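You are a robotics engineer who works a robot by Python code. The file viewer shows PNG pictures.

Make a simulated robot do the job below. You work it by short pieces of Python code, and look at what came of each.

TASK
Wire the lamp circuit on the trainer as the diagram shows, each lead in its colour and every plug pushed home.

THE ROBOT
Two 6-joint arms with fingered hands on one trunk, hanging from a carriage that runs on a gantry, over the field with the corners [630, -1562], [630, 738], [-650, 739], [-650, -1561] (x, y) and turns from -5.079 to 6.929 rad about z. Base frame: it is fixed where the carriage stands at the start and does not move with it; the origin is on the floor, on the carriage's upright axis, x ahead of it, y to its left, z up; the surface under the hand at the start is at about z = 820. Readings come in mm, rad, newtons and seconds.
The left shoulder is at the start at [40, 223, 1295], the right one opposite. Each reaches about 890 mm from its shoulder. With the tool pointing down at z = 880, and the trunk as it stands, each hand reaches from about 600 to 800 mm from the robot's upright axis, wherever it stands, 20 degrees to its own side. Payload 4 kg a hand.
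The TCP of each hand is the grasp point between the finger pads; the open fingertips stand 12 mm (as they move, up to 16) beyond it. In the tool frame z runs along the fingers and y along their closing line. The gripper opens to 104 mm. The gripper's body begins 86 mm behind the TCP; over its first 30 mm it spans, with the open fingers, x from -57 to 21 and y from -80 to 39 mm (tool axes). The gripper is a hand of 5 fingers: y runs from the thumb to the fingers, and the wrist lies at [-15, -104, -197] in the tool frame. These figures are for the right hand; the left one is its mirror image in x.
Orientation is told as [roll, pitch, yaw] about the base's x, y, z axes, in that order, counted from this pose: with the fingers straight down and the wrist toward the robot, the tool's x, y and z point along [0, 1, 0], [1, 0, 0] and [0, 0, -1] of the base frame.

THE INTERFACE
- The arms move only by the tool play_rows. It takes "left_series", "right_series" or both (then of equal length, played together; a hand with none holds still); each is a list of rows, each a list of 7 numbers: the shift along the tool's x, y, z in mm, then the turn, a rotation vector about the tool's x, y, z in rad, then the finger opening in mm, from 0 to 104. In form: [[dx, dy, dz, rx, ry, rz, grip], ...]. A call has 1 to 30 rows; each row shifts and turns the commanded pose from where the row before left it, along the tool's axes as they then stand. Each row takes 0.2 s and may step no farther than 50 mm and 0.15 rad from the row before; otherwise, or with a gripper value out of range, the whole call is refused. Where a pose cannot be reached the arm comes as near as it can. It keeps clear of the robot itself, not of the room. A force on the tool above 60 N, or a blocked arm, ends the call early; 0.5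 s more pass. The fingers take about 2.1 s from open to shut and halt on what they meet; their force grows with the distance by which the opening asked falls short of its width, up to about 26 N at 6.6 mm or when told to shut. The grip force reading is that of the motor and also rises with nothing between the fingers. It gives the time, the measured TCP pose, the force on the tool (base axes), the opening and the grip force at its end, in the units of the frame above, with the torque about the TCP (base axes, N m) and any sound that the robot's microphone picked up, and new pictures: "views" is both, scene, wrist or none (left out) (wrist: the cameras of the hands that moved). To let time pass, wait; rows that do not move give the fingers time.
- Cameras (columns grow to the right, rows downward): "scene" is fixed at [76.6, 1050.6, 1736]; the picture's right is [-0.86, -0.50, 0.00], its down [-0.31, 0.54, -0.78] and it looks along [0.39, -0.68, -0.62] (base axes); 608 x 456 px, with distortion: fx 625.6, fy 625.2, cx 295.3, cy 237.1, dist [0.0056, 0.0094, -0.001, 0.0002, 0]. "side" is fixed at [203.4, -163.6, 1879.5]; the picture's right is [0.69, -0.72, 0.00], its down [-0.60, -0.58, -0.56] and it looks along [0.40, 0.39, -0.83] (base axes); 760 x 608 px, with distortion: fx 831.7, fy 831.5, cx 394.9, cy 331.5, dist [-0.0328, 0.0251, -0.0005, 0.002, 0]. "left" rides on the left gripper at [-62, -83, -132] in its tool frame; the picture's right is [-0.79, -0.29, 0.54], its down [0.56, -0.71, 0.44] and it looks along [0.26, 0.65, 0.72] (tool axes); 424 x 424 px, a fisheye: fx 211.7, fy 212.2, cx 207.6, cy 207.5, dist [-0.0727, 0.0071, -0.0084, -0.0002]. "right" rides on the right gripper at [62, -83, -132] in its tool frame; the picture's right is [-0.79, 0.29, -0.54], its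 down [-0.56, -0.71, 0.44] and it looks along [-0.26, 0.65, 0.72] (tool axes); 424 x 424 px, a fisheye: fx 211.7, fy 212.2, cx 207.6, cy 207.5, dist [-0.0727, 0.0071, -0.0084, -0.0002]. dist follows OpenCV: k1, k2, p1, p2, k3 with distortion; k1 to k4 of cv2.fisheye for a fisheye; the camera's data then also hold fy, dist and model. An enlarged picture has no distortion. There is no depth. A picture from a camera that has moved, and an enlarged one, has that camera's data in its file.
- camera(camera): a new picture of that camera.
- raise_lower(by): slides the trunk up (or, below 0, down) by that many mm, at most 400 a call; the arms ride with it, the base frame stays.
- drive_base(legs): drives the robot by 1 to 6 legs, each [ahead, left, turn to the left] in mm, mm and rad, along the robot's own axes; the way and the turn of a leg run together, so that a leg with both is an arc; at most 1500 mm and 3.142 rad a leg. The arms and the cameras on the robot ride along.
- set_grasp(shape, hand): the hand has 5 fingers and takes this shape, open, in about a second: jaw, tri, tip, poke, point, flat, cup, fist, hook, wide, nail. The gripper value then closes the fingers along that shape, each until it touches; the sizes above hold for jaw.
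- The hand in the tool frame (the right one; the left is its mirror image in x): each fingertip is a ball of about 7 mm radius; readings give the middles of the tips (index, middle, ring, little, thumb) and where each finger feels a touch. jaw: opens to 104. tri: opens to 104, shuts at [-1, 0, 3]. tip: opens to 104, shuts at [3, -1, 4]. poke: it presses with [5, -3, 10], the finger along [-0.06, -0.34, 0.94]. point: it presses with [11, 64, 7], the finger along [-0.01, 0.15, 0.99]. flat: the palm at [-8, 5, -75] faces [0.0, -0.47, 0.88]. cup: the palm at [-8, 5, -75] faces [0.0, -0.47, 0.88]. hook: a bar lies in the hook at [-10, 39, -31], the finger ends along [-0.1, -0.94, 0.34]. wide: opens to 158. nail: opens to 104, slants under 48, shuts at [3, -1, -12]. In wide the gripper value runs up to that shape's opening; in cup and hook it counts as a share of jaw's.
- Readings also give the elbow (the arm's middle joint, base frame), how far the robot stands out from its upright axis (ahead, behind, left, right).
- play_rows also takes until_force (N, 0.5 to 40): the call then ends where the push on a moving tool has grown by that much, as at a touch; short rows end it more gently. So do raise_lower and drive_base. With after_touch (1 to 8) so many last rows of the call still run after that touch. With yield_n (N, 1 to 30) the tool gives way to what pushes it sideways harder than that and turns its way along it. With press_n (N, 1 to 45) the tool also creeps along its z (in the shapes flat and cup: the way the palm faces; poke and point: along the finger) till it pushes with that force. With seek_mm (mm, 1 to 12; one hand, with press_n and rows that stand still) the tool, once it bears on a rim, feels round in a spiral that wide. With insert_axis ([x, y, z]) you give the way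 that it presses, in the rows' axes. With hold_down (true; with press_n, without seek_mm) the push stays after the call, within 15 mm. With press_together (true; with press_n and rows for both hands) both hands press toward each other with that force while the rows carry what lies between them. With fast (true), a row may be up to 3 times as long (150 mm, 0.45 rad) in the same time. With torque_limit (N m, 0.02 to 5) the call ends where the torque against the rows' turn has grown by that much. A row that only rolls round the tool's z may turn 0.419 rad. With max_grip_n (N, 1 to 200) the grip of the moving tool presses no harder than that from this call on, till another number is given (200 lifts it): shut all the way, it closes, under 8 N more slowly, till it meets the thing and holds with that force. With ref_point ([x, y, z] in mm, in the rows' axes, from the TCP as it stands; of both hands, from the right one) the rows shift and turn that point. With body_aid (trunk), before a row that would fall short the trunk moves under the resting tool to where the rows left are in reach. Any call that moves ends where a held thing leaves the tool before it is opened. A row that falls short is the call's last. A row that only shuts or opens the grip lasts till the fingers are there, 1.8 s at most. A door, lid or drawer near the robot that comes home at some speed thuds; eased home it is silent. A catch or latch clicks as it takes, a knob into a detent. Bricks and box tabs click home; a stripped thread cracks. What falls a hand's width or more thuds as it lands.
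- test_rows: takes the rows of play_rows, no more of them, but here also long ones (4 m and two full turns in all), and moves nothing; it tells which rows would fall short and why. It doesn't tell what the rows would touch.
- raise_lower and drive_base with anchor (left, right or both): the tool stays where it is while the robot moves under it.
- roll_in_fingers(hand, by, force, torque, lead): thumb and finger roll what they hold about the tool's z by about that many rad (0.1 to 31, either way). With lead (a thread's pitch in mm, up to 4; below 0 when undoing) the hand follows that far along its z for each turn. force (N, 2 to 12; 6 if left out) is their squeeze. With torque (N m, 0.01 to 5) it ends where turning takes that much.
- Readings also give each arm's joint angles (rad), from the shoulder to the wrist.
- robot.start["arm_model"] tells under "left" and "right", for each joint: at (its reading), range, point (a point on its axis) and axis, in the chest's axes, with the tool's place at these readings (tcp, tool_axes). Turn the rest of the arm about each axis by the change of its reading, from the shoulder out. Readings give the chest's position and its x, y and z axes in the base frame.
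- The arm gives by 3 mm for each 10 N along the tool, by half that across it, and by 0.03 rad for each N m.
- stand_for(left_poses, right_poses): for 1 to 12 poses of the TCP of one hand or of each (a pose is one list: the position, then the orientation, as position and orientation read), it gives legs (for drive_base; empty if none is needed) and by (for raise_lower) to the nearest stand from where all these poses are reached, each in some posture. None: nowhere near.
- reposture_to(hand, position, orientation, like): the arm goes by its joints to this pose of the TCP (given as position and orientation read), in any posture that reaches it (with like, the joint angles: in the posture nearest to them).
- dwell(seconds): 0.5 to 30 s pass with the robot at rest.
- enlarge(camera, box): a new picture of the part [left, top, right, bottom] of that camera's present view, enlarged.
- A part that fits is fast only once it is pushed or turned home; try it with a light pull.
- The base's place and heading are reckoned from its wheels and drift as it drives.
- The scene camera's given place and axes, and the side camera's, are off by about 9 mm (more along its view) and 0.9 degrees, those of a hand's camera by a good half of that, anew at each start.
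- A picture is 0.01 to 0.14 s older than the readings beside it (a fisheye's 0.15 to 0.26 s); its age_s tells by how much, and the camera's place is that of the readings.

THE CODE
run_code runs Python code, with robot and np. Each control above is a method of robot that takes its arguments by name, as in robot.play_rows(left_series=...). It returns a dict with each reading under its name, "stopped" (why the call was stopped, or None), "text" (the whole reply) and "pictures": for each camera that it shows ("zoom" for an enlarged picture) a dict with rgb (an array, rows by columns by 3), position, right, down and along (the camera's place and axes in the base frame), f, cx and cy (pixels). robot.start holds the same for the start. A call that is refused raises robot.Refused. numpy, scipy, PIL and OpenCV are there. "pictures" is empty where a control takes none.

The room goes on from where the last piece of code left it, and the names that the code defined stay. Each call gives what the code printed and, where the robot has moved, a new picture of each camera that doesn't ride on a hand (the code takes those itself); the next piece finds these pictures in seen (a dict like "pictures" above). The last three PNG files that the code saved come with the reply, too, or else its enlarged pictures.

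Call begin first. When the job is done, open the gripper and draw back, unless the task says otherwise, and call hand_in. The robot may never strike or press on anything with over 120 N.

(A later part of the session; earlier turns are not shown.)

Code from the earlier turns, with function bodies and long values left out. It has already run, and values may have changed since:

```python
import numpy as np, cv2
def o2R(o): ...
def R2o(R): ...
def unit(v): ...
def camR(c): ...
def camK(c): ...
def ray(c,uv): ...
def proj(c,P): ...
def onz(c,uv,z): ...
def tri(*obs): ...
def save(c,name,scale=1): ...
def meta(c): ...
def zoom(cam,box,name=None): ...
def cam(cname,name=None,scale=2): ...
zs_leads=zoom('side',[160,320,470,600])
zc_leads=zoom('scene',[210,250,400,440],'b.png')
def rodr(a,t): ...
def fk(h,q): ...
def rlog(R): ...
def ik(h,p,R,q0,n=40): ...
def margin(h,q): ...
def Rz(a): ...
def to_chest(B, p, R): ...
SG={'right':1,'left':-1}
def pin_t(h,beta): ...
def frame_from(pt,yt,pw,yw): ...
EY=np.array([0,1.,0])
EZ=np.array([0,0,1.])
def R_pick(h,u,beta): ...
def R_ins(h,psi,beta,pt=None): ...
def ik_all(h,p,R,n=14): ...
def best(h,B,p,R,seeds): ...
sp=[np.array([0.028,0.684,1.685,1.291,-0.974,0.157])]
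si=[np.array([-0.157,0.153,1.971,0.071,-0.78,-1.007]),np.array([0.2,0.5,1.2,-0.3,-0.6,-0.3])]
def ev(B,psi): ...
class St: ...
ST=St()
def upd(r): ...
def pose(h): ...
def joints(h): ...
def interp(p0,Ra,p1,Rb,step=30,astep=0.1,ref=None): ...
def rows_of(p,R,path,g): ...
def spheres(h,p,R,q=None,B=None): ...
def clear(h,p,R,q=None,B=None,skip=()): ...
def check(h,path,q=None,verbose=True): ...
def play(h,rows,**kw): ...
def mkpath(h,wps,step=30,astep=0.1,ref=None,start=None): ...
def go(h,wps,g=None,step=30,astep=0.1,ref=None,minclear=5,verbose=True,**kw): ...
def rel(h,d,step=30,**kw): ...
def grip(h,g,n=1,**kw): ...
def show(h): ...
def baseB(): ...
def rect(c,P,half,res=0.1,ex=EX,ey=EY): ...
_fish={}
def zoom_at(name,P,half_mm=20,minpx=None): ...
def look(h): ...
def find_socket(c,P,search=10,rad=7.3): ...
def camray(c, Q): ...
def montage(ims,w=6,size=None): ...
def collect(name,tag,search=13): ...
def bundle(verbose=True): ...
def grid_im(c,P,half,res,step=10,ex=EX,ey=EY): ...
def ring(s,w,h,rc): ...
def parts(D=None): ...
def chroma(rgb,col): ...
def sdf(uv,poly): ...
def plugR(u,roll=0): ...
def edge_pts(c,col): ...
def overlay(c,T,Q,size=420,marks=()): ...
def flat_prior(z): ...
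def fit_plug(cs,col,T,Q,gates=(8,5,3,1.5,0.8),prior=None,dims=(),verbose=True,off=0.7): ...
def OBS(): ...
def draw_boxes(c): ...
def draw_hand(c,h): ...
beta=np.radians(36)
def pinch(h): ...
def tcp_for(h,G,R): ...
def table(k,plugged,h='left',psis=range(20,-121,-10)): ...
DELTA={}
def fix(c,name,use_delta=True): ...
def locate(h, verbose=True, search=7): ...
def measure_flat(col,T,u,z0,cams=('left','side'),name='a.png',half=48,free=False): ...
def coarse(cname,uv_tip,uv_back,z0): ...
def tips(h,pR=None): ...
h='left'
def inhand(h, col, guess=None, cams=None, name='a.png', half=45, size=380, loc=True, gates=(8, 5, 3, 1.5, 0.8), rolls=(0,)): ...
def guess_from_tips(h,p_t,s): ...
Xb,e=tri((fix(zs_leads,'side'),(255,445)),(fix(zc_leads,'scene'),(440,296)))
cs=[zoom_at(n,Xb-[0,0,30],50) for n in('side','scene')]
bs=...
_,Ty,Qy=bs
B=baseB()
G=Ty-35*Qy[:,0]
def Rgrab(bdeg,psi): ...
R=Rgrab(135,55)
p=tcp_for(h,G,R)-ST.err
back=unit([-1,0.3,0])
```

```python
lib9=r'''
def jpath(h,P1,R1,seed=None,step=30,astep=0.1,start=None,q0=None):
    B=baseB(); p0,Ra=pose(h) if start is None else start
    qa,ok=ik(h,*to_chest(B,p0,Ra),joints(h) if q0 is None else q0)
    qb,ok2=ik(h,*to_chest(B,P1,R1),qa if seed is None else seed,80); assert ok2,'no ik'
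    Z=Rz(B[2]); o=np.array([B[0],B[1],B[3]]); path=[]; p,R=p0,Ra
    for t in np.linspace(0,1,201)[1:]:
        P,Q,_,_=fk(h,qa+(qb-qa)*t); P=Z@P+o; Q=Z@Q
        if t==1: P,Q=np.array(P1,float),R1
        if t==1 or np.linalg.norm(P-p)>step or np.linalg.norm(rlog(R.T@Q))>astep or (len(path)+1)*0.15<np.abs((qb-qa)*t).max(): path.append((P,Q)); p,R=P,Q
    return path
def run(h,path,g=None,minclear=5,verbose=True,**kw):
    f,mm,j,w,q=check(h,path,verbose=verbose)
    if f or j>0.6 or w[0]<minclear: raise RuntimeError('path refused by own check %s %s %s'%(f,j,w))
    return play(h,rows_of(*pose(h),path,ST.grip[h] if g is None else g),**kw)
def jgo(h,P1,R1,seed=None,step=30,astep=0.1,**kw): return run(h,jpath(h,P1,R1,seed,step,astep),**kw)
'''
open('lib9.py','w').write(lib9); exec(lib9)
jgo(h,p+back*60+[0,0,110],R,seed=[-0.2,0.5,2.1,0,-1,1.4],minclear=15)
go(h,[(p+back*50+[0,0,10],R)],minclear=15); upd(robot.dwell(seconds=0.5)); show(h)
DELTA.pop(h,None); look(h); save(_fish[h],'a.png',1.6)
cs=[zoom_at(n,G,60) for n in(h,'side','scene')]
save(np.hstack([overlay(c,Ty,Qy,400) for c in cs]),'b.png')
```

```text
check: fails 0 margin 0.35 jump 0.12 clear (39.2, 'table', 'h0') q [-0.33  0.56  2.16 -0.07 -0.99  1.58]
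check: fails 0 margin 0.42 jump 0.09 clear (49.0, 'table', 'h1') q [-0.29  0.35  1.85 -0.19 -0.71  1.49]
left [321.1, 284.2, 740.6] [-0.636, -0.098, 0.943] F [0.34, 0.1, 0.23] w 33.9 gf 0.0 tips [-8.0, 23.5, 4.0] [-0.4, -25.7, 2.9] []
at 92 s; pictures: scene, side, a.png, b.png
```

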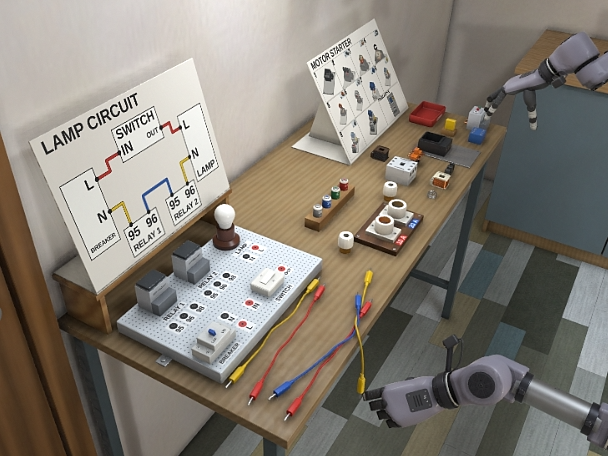

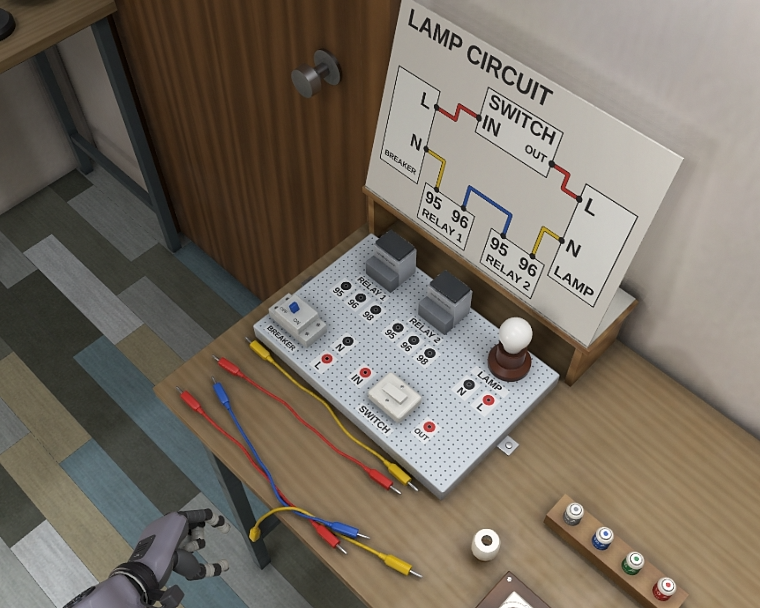

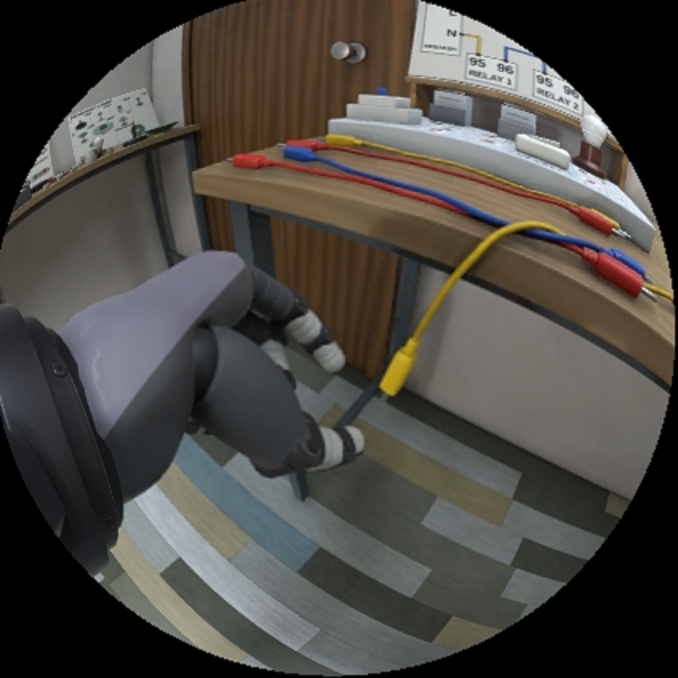

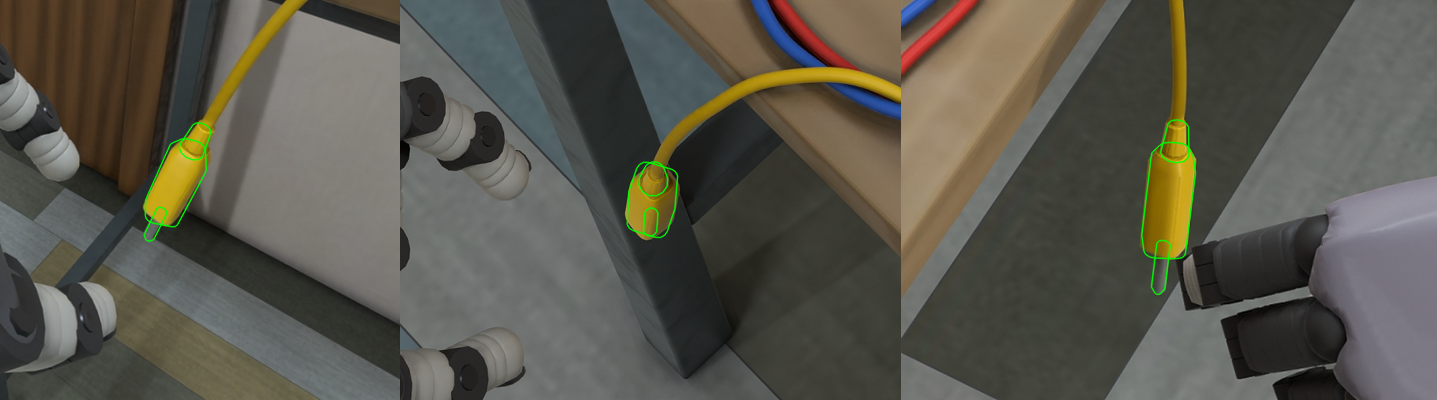

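```python
go(h,[(p+back*20+[0,0,2],R),(p,R)],step=8,minclear=5); upd(robot.dwell(seconds=0.5)); print(tips(h))
r=grip(h,0,2,max_grip_n=15); show(h)
pp,RR=pose(h)
W,H=inhand(h,'yellow',(RR.T@(Ty-pp-ST.err),RR.T@Qy),loc=False,rolls=(0,0.5,1.0))
```

```text
check: fails 0 margin 0.65 jump 0.03 clear (12.4, 'table', 'h4') q [-0.13  0.25  1.72 -0.2  -0.72  1.38]
(array([384.751, 282.728, 735.618]), array([351.051, 247.026, 727.291]))
left [364.1, 269.0, 731.7] [-0.643, -0.095, 0.952] F [0.07, 0.17, 0.08] w 8.2 gf 7.2 tips [-5.4, 8.0, 4.2] [3.0, -12.0, 1.3] [('left_touch', [[-3.5, 4.1, 2.3], None, None, None, [2.4, -8.2, 0.7]])]
in tool: tip [26.1 14.8 37.3] axis [0.653 0.262 0.711] grip at s=46.8 off axis 5.7 world tip [376.3 283.6 687.8] [ 0.126  0.342 -0.931]
at 96 s; pictures: scene, side, a.png
```

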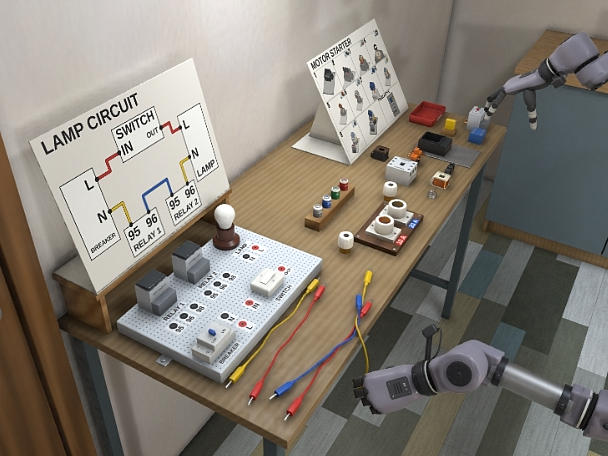

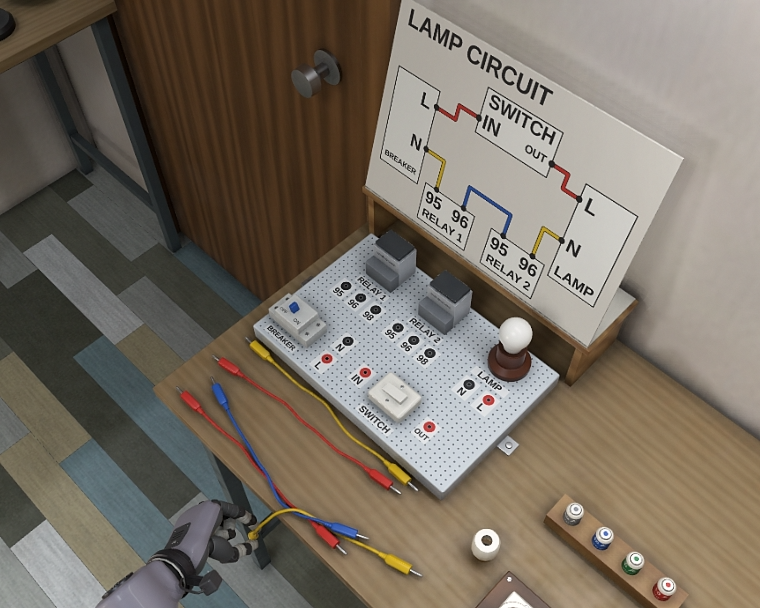

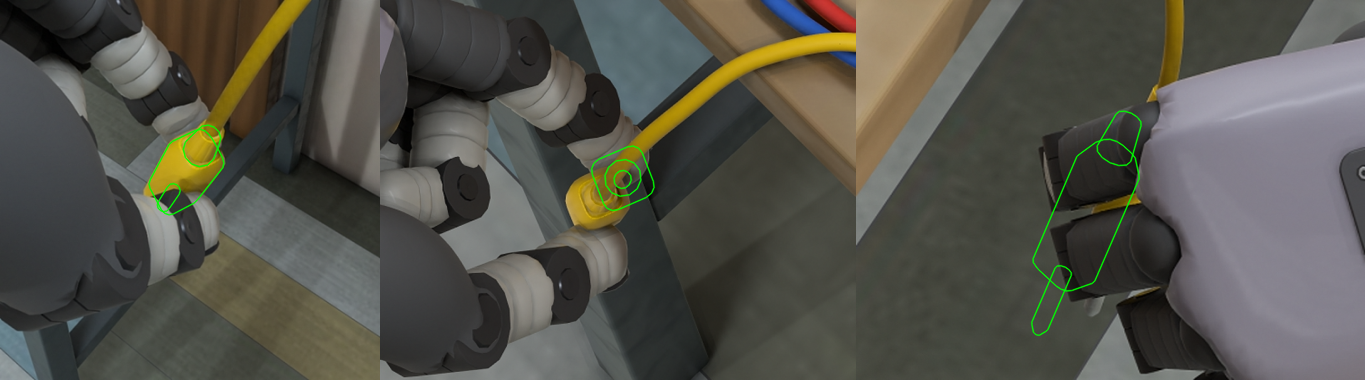

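```python
r=grip(h,0,3); show(h)
pt_=unit([0.68,0.25,0.69])
def Raxis(h,pt_,axis,ydir): return frame_from(pt_,EY,unit(axis),np.array(ydir,float))
def dirxy(deg): return np.array([np.cos(np.radians(deg)),np.sin(np.radians(deg)),0])
wp=[]
for Gk,ax,yd in [((350,295,790),(-0.1,0.5,-0.85),dirxy(40)),((355,320,850),(-0.15,0.8,-0.6),dirxy(20)),((400,330,880),(0.1,0.9,-0.4),dirxy(0))]:
    Rk=Raxis(h,pt_,ax,yd); wp.append((tcp_for(h,Gk,Rk),Rk))
go(h,wp,step=8,astep=0.04,minclear=8); show(h)
save(zoom('side',[160,380,440,600]),'a.png'); cam(h,'b.png',1.5)
```

```text
left [364.0, 269.0, 731.7] [-0.643, -0.095, 0.952] F [0.13, 0.07, -0.04] w 8.1 gf 9.0 tips [-5.4, 8.0, 4.2] [-0.8, -14.3, 2.6] [('left_touch', [[-5.2, 4.6, 3.6], None, None, None, [-0.6, -9.4, 3.1]])]
check: fails 0 margin 0.34 jump 0.05 clear (3.5, 'table', 'h3') q [ 0.41  0.29  1.75 -0.09 -1.59 -0.07]
Traceback (most recent call last):
  File "code31", line 9, in <module>
    go(h,wp,step=8,astep=0.04,minclear=8); show(h)
    ~~^^^^^^^^^^^^^^^^^^^^^^^^^^^^^^^^^^^
RuntimeError: path refused by own check 0 0.05473677807780297 (3.5, 'table', 'h3')
at 98 s; pictures: scene, side
```

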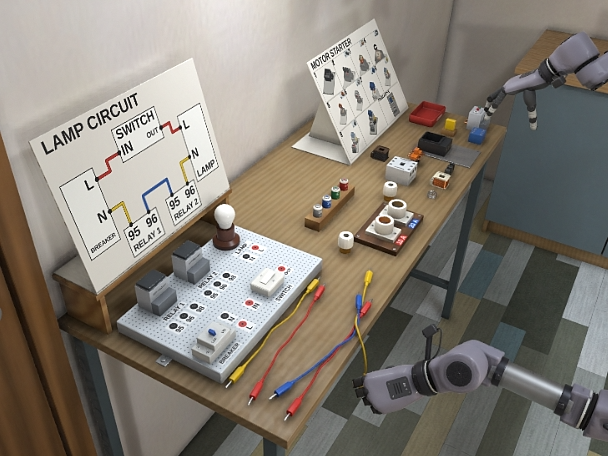

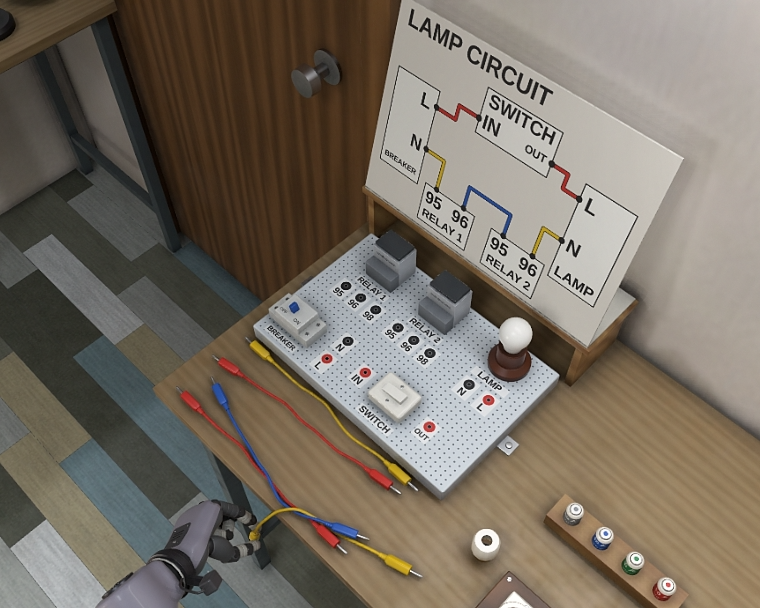

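```python
wp=[]
for Gk,ax,yd in [((345,280,760),(-0.1,0.4,-0.9),dirxy(50)),((336,295,810),(-0.15,0.6,-0.8),dirxy(35)),((350,315,860),(-0.15,0.8,-0.6),dirxy(20)),((400,325,880),(0.1,0.9,-0.4),dirxy(0))]:
    Rk=Raxis(h,pt_,ax,yd); wp.append((tcp_for(h,Gk,Rk),Rk))
go(h,wp,step=8,astep=0.04,minclear=8); show(h)
save(zoom('side',[160,380,440,600]),'a.png'); cam(h,'b.png',1.5)
```

```text
check: fails 0 margin 0.30 jump 0.06 clear (11.7, 'table', 'h3') q [ 0.42  0.27  1.75 -0.11 -1.59 -0.07]
left [397.8, 327.6, 884.9] [0.381, 0.058, 0.139] F [-0.6, -0.1, -0.3] w 9.4 gf 9.0 tips [-6.1, 8.9, 4.4] [0.3, -13.8, 2.1] [('left_touch', [[-5.5, 4.8, 3.0], None, None, None, [-1.5, -8.6, 2.5]])]
at 106 s; pictures: scene, side, a.png, b.png
```

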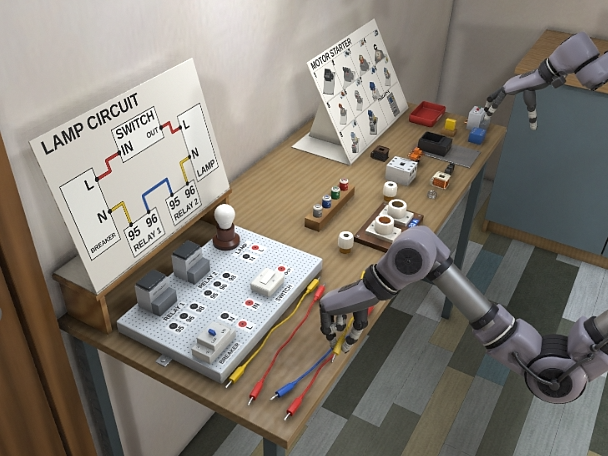

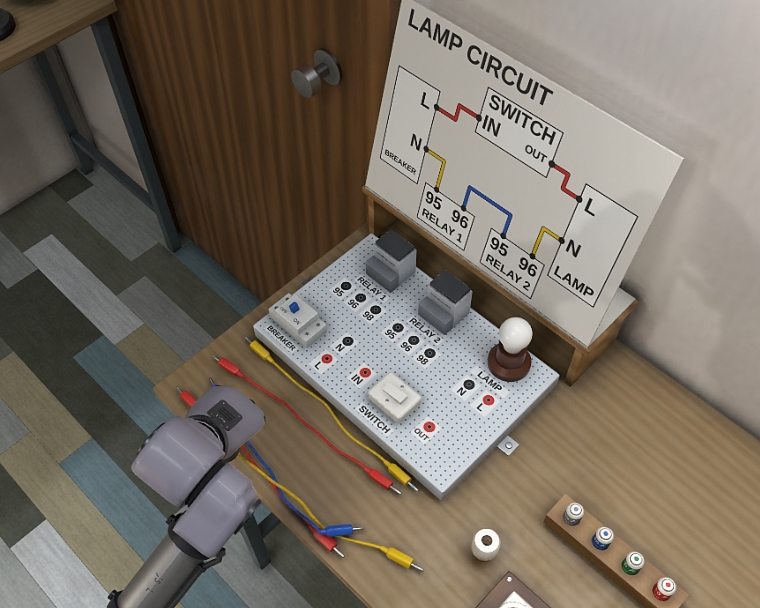

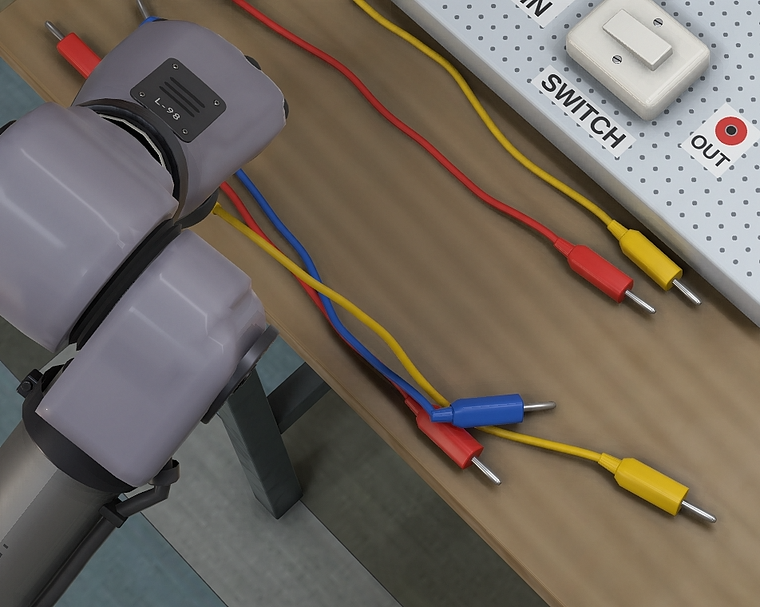

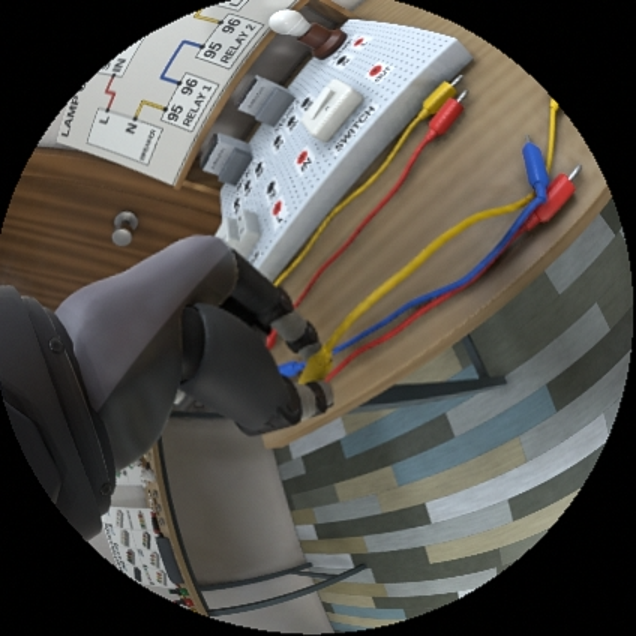

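```python
wp=[]
for Gk,ax,yd in [((470,300,870),(0.4,0.85,-0.3),dirxy(-15)),((510,250,875),(0.7,0.6,-0.3),dirxy(-35))]:
    Rk=Raxis(h,pt_,ax,yd); wp.append((tcp_for(h,Gk,Rk),Rk))
go(h,wp,step=8,astep=0.04,minclear=8); show(h)
cam(h,'b.png',1.5)
```

```text
check: fails 0 margin 0.43 jump 0.03 clear (34.6, 'board', 'h0') q [ 0.57  0.19  1.53  0.23 -1.33 -0.76]
left [513.3, 250.1, 878.6] [0.466, 0.005, -0.605] F [0.0, -0.2, -0.2] w 9.4 gf 6.2 tips [-6.1, 8.9, 4.4] [0.3, -13.8, 2.1] [('left_touch', [[-5.3, 5.8, 3.0], None, None, None, [-0.4, -8.0, 1.2]])]
at 111 s; pictures: scene, side, b.png
```

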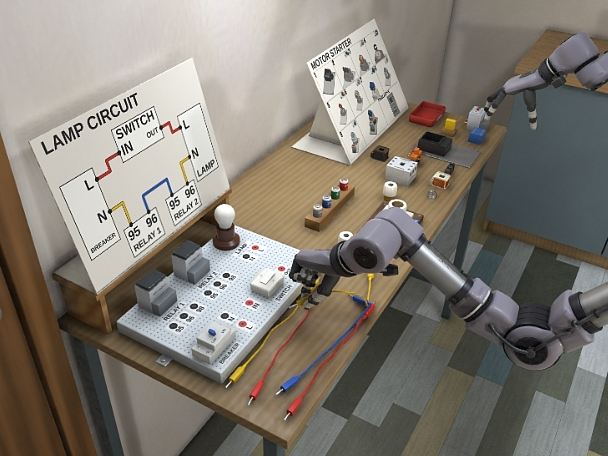

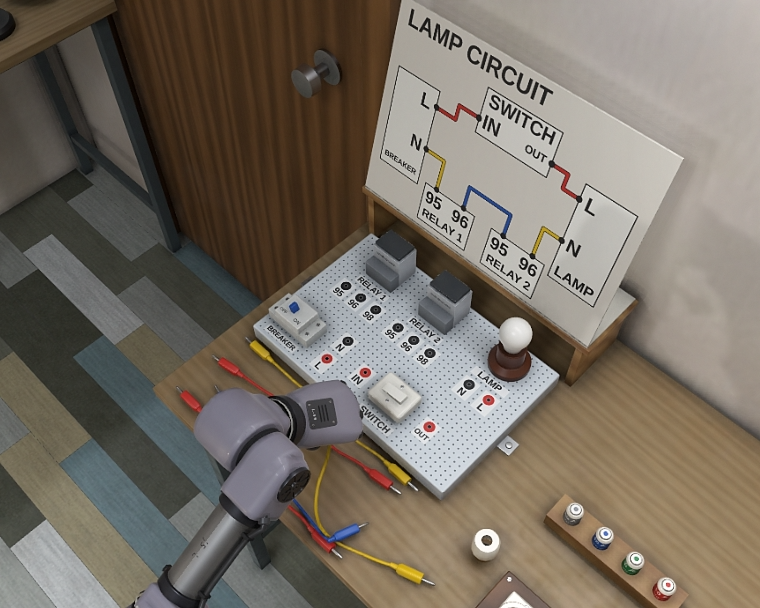

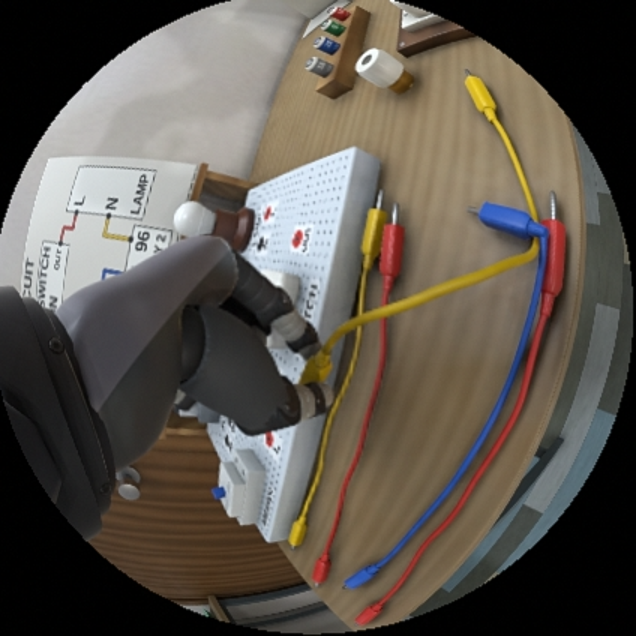

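```python
wp=[]
for Gk,ax,yd in [((560,270,895),(0.75,0.6,-0.2),dirxy(-35)),((600,240,905),(0.9,0.4,-0.2),dirxy(-50))]:
    Rk=Raxis(h,pt_,ax,yd); wp.append((tcp_for(h,Gk,Rk),Rk))
go(h,wp,step=6,astep=0.04,minclear=8); show(h)
cam(h,'b.png',1.5)
```

```text
check: fails 0 margin 0.58 jump 0.03 clear (16.6, 'switch', 'h0') q [ 0.84  0.18  1.14  0.41 -1.19 -1.17]
left [599.3, 240.4, 908.5] [0.585, -0.001, -0.886] F [0.0, -0.5, -0.3] w 9.4 gf 7.2 tips [-6.1, 8.9, 4.4] [0.0, -13.6, 3.4] [('left_touch', [[-4.8, 5.3, 3.0], None, None, None, [-0.6, -8.1, 1.2]])]
at 118 s; pictures: scene, side, b.png
```

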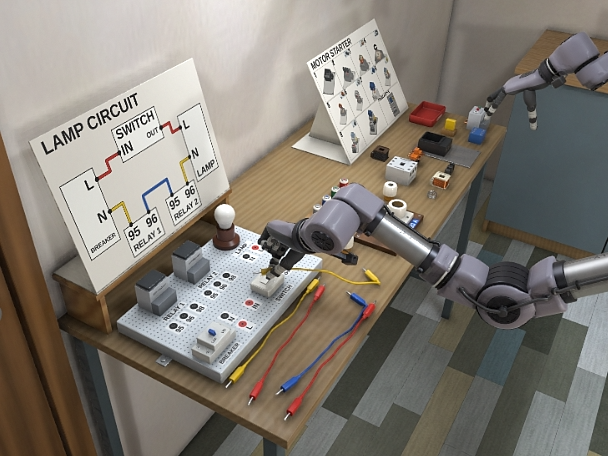

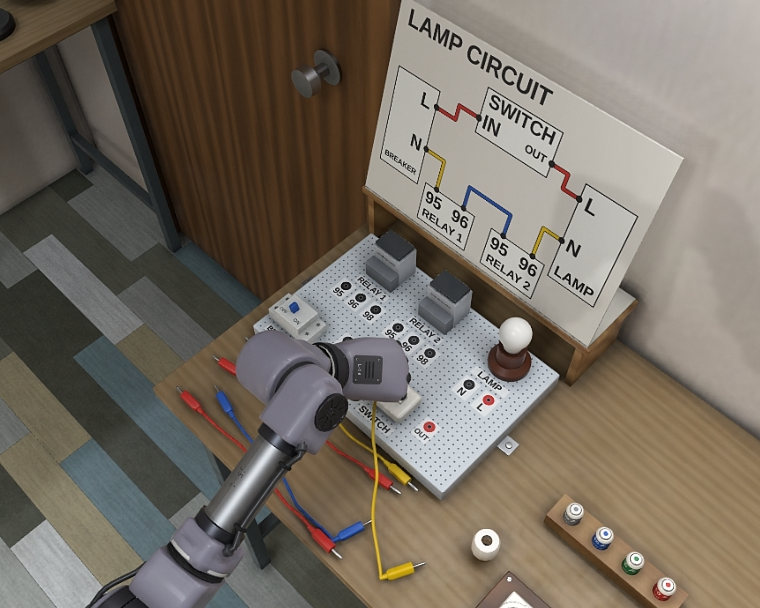

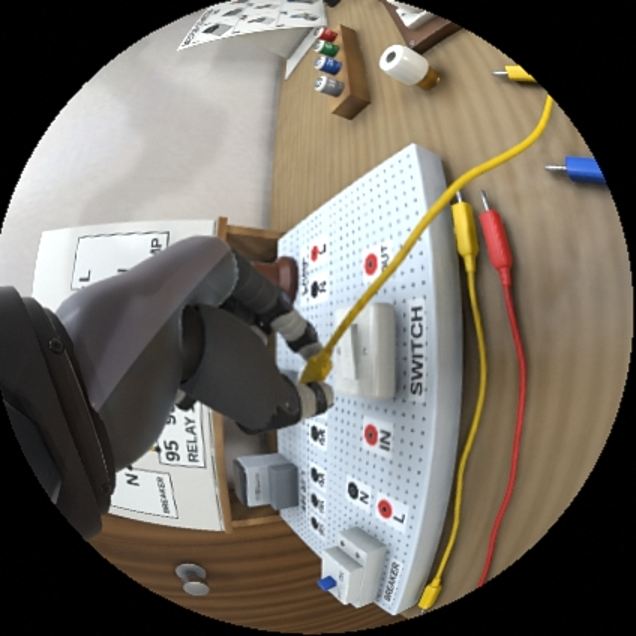

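```python
wp=[]
for Gk,ax,yd in [((570,300,915),(0.5,0.85,-0.2),dirxy(-25)),((500,385,890),(0.0,0.97,-0.2),dirxy(0)),((472,380,860),(-0.05,0.98,-0.15),dirxy(5))]:
    Rk=Raxis(h,pt_,ax,yd); wp.append((tcp_for(h,Gk,Rk),Rk))
go(h,wp,step=8,astep=0.04,minclear=8); upd(robot.dwell(seconds=0.5)); show(h)
W,H=inhand(h,'yellow',guess_from_tips(h,pt_,35),cams=(h,'scene'),rolls=(0,0.5,1.0)); cam(h,'b.png',1.5)
```

```text
check: fails 0 margin 0.53 jump 0.04 clear (23.8, 'switch', 'h0') q [ 0.63  0.19  1.18 -0.52 -1.29  0.01]
left [474.3, 381.6, 862.4] [0.645, 0.032, 0.301] F [0.36, 0.06, 0.34] w 7.5 gf 0.0 tips [-6.9, 3.2, 2.0] [-0.4, -8.4, 0.7] []
locate n 9 cost 1.8 tcp err [-1.3  0.8 -0.5] rot [ 0.8  1.9 -0.1]
in tool: tip [25.8 -4.3 13.3] axis [ 0.916 -0.116  0.385] grip at s=31.8 off axis 2.0 world tip [460.6 408.5 867. ] [-0.388  0.888  0.248]
at 128 s; pictures: scene, side, a.png, b.png
```

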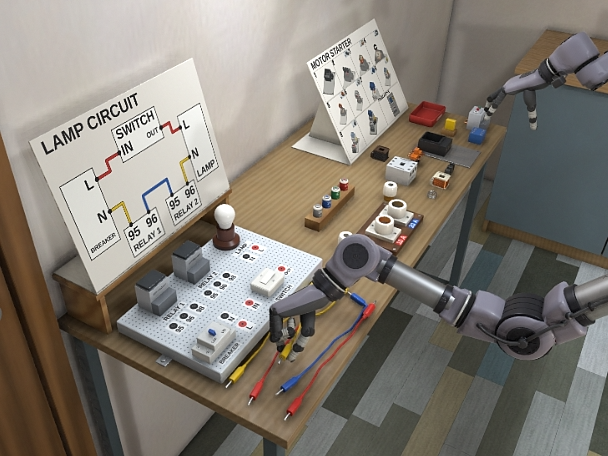

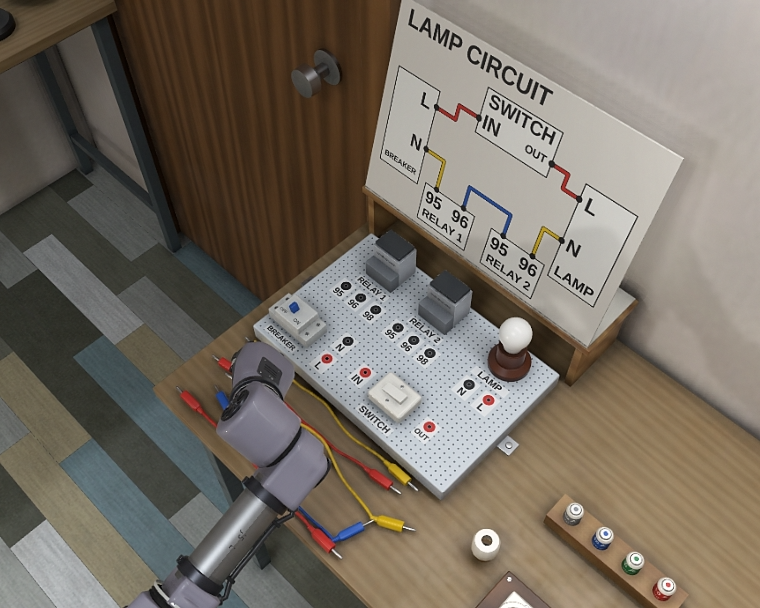

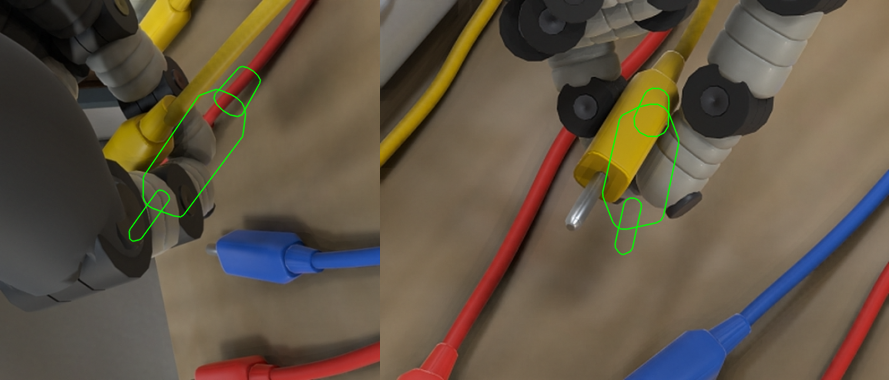

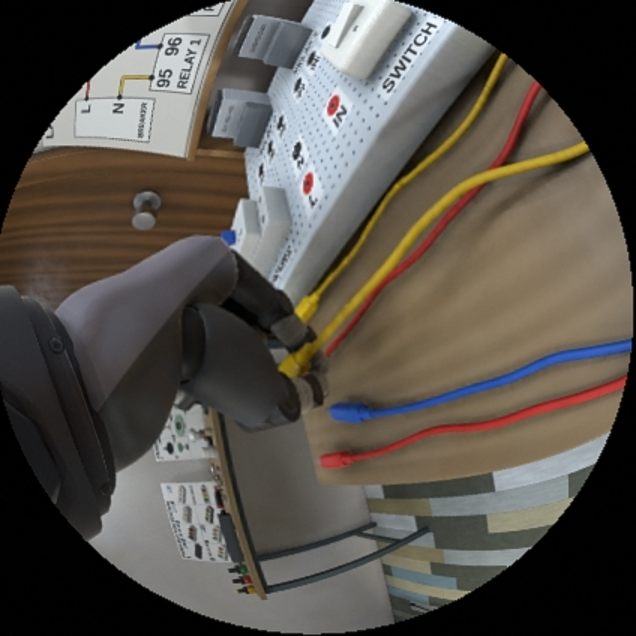

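```python
p,R=pose(h); R2=R_pick(h,unit([-0.1,1,0]),np.radians(165))
go(h,[([472,378,850],R2),([472,378,835],R2)],step=5,astep=0.04,minclear=2); show(h)
grip(h,30,3); show(h)
rel(h,[0,0,50],step=6); show(h)
go(h,[([420,400,980],R_pick(h,-EY,np.radians(0)))])
save(zoom('side',[160,320,470,600]),'a.png'); cam(h,'b.png',1.5)
```

```text
check: fails 0 margin 0.60 jump 0.06 clear (3.0, 'table', 'h0') q [ 0.54  0.37  1.35  0.11 -1.25 -0.07]
left [472.0, 375.4, 834.3] [0.26, 0.002, 0.1] F [0.0, 0.3, -0.1] w 0.2 gf 15.1 tips [-5.7, 0.2, 3.3] [2.0, -4.9, 2.4] [('left_touch', [[-3.2, 1.6, -14.1], None, None, None, [1.1, -8.8, -19.1]])]
left [472.1, 375.8, 834.8] [0.26, 0.002, 0.1] F [-0.02, -0.22, -0.06] w 29.2 gf 0.0 tips [-7.4, 21.7, 4.3] [0.5, -23.5, 3.5] []
left [470.0, 377.6, 887.2] [0.26, 0.002, 0.1] F [-0.4, 0.4, -0.7] w 29.2 gf 0.1 tips [-7.4, 21.7, 4.3] [0.5, -23.5, 3.5] []
check: fails 0 margin 0.45 jump 0.17 clear (78.7, 'table', 'h0') q [ 0.56  0.77  1.66  0.77 -1.56  0.06]
at 136 s; pictures: scene, side, a.png, b.png
```

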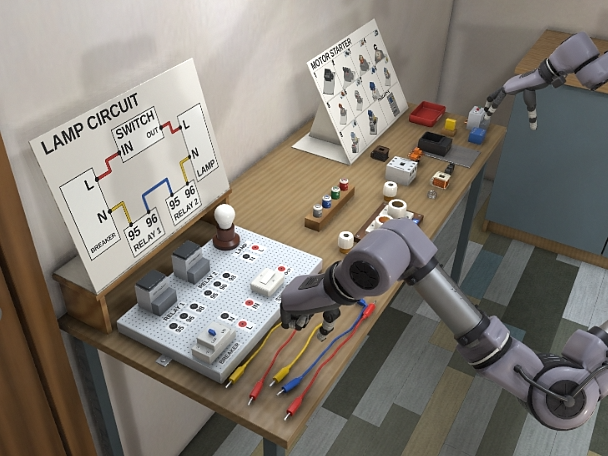

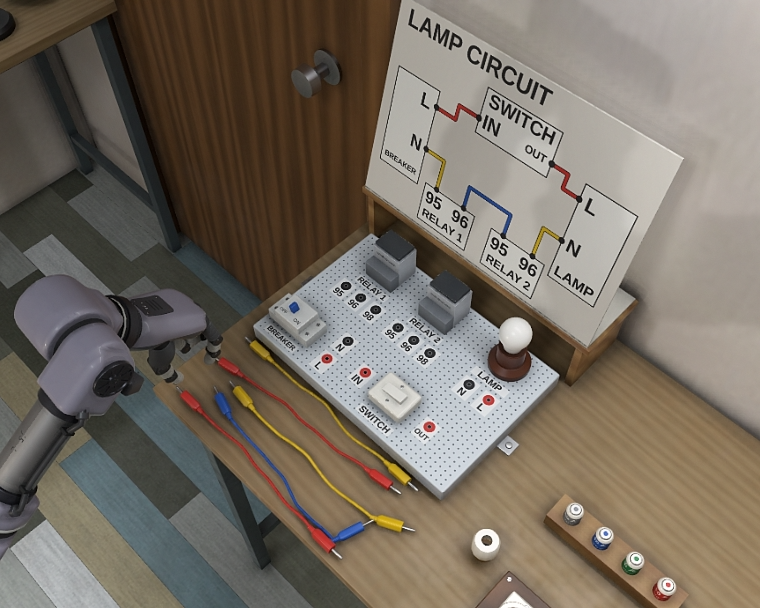

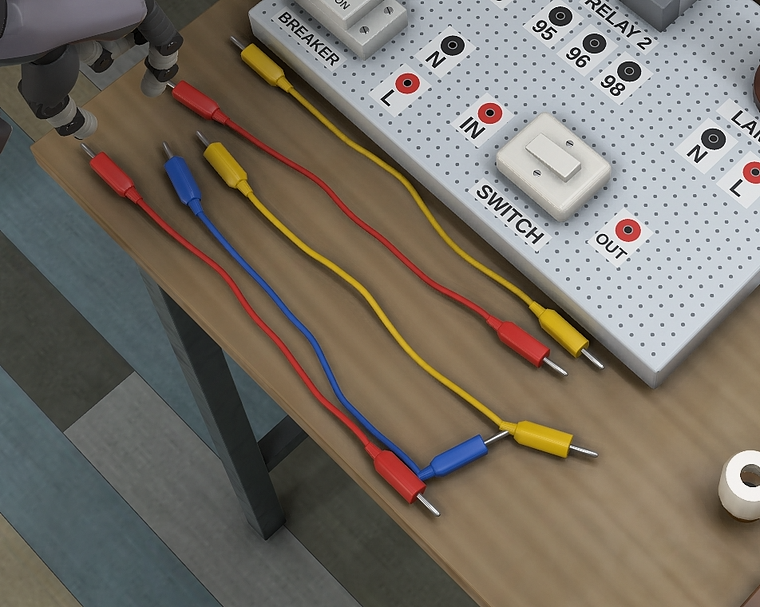

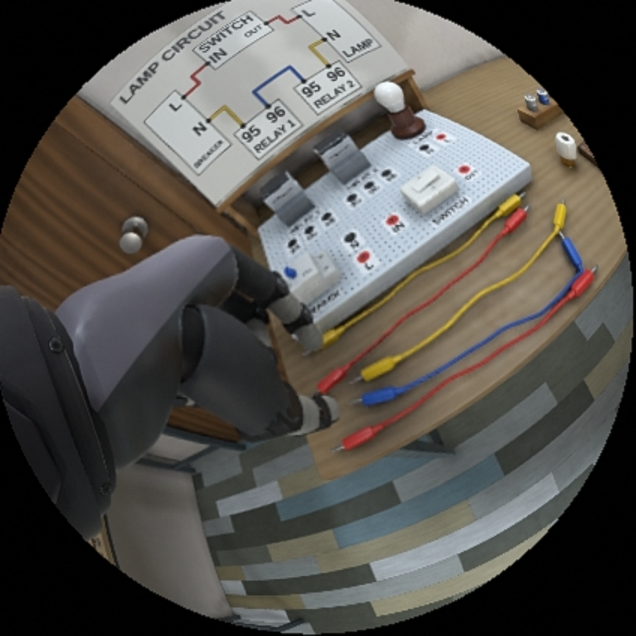

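```python
lib10=r'''
def grasp_axes(h,beta):
    s=SG[h]; pb=pin_t(h,beta); dn=np.array([-s*np.sin(beta),0,np.cos(beta)])
    c=unit([0.31*s,0.95,0.07]); co=unit([0.18*s,0.98,0.04]); ce=unit(EY+(c@pb)/c[1]*pb*0.9+(co@dn)/co[1]*dn)
    return unit(pb-ce*(ce@pb)),ce
def Rpick2(h,u,beta):
    pt,ce=grasp_axes(h,beta); u=unit([u[0],u[1],0]); return frame_from(pt,ce,u,SG[h]*np.cross(u,EZ)*np.sign(np.cos(beta)))
PIN=np.array([2.7,-2.0,3.3])
def pinch(h): return PIN*[SG[h],1,1]
def settle(h,P,R,n=2,tol=0.6):
    for i in range(n):
        p,Q=pose(h)
        if np.linalg.norm(p-P)<tol and np.linalg.norm(rlog(Q.T@R))<0.006: break
        play(h,rows_of(p,Q,interp(p,Q,P,R,10,0.05),ST.grip[h]))
def hover(h,col,T,u,z0,beta,cams=None,s=37,up=50,seed=None,minclear=10,free=False):
    R=Rpick2(h,u,beta); G=np.array([T[0],T[1],z0+8.])-s*unit(u); P=tcp_for(h,G+[0,0,up]-12*unit(u),R)
    if ST.grip[h]!=26: grip(h,26)
    path=jpath(h,P+[0,0,40],R,seed); path+=interp(*path[-1],P,R,20)
    run(h,path,minclear=minclear); upd(robot.dwell(seconds=0.5)); locate(h)
    return measure_flat(col,T,u,z0,cams=cams or (h,'side'),free=free)
def take(h,T,Q,z0,beta,s=37,force=15,gap=7.8,minclear=0):
    u=unit([Q[0,0],Q[1,0],0]); R=Rpick2(h,u,beta); G=T-s*Q[:,0]; f=np.array(ST.r[h+'_fingertips'])
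    P=tcp_for(h,G,R); P[2]=z0+gap-min((R@f[0])[2],(R@f[4])[2]); P=P-ST.err
    go(h,[(P+[0,0,25],R),(P+[0,0,6],R)],step=12,minclear=minclear); settle(h,P+[0,0,6],R,1)
    print('clear at grasp',clear(h,P+ST.err,R,skip=('h0','h7'))[:2])
    p,_=pose(h); rel(h,P-p,step=3); a,b=tips(h); print('tips over surface %.1f %.1f'%(a[2]+ST.err[2]-z0,b[2]+ST.err[2]-z0),'F',ST.r[h+'_contact_force'],'gf',ST.r[h+'_finger_force'])
    grip(h,0,4,max_grip_n=force); show(h)
    p,R=pose(h); return R.T@(T-p-ST.err),R.T@Q
'''
open('lib10.py','w').write(lib10); exec(lib10)
a=fix(zoom('side',[160,320,470,600]),'side')
def sidepl(a,t,b,z0=820):
    t=onz(a,t,z0+6); b=onz(a,b,z0+6); return t,unit(t-b)
T,u=sidepl(a,(508,432),(421,474)); print(T,u)
print(best(h,baseB(),T-37*u,Rpick2(h,u,beta),sp+si))
T,Q=hover(h,'blue',T,u,820,beta,cams=(h,'side','scene'),free=True)
```

```text
[473.863 133.785 826.   ] [ 0.945 -0.327  0.   ]
[ 0.274 -0.278  1.586 -0.852 -1.278  1.741]
check: fails 0 margin 0.08 jump 0.11 clear (50.6, 'table', 'h7') q [ 0.3  -0.31  1.74 -0.85 -1.4   1.61]
locate n 12 cost 1.8 tcp err [-1.1  1.   0.1] rot [-1.9 -0.1  1.5]
fit tip [475.5 133.9 826.6] axis [ 0.952 -0.305 -0.001] n [113, 181, 120] rms [0.34, 0.28, 0.44] off [-0.   0.1 -0.1  0.  -0.  -0.1]
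at 141 s; pictures: scene, side, a.png
```

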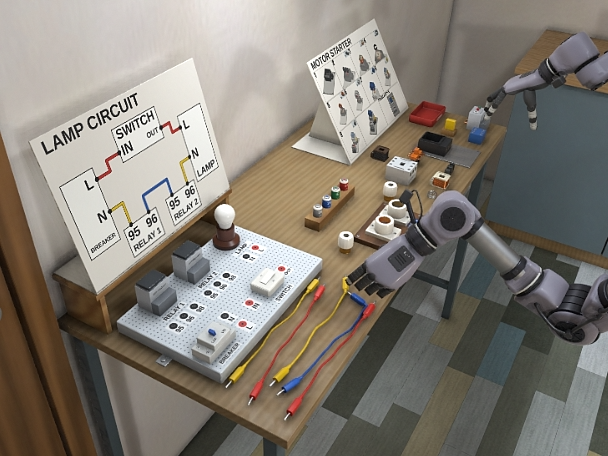

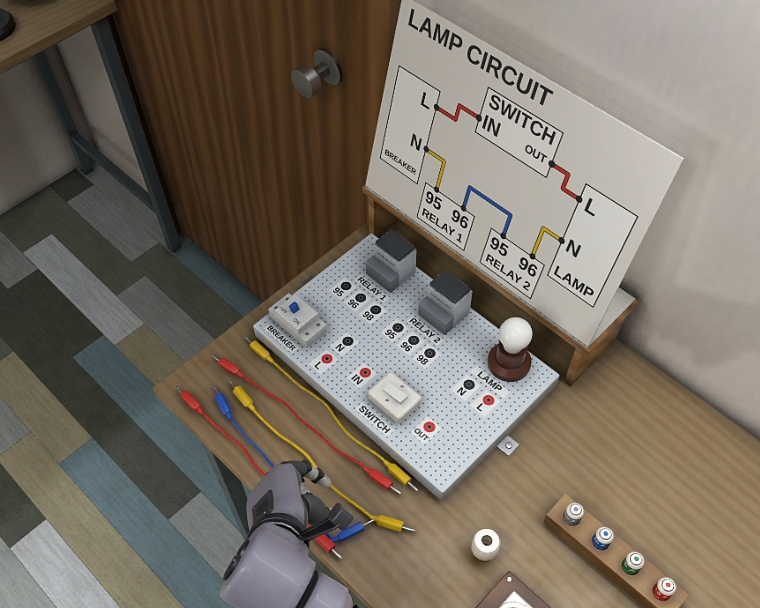

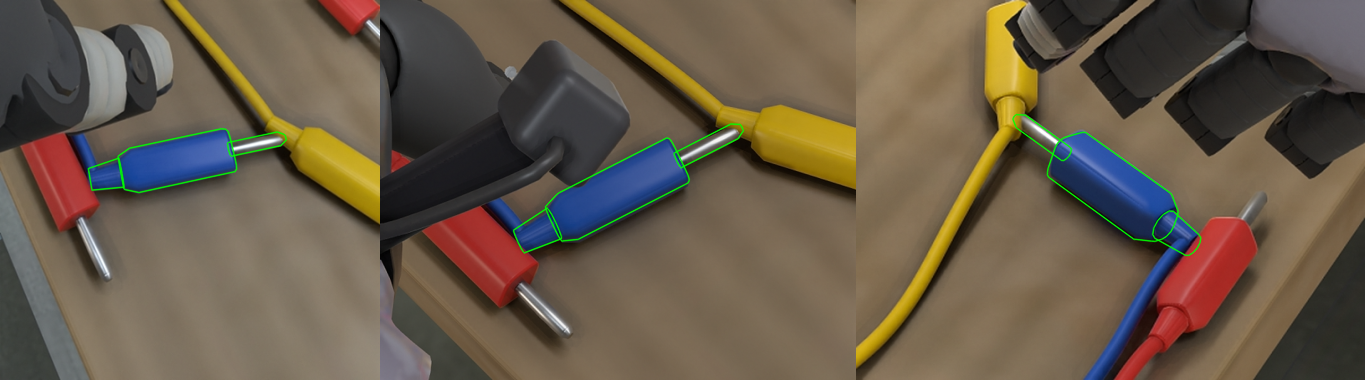

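```python
cs3=[zoom_at(n,T-33*Q[:,0],48) for n in(h,'side','scene')]
_=fit_plug(cs3,'blue',T,Q,gates=(2,1),dims=('w','h','rc','s0','s1','s2','rt','r2','r3'),prior=lambda T_,Q_:[(T_-T)@Q[:,0]*10],off=0.3)
H0=take(h,T,Q,820,beta)
rel(h,[0,0,10],step=3); rel(h,[8,0,35],step=8); upd(robot.dwell(seconds=0.5)); show(h)
W,H=inhand(h,'blue',H0)
```

```text
fit tip [475.5 133.9 827.4] axis [ 0.954 -0.299  0.011] n [113, 189, 124] rms [0.14, 0.19, 0.16] off [ 0.   0.1 -0.  -0.  -0.1 -0. ] {'w': 5.9, 'h': 5.87, 'rc': 2.94, 's0': 18.08, 's1': 48.16, 's2': 52.05, 'rt': 4.24, 'r2': 3.66, 'r3': 2.81}
check: fails 0 margin 0.10 jump 0.06 clear (6.4, 'table', 'h7') q [ 0.28 -0.29  1.6  -0.87 -1.31  1.75]
clear at grasp [(8.2, 'table', 'h1'), (109.6, 'board', 'h1')]
tips over surface 88.5 87.2 F [0.6, -0.5, -0.6] gf 0.2
left [435.2, 172.2, 908.9] [-0.57, 0.044, 1.372] F [0.13, 0.04, 0.04] w 0.0 gf 14.9 tips [-5.0, -2.1, 2.0] [4.1, 2.0, 0.8] []
left [442.2, 171.9, 951.5] [-0.569, 0.044, 1.372] F [-0.19, -0.02, -0.28] w 0.0 gf 14.8 tips [-5.4, -1.5, 1.5] [4.7, 2.4, 0.6] []
locate n 12 cost 2.5 tcp err [-1.3  1.   1.3] rot [ 0.3 -0.  -0.2]
fit tip [426.6 114.4 896.6] axis [-0.194 -0.715 -0.672] n [10, 23, 0] rms [0.72, 0.32, None] off [-0. -0.  0.  0.  0.  0.] 
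in tool: tip [ 33.7 -57.7  48.2] axis [ 0.42  -0.709  0.567] grip at s=82.3 off axis 0.7 world tip [426.6 114.4 896.6] [-0.194 -0.715 -0.672]
at 148 s; pictures: scene, side, a.png
```

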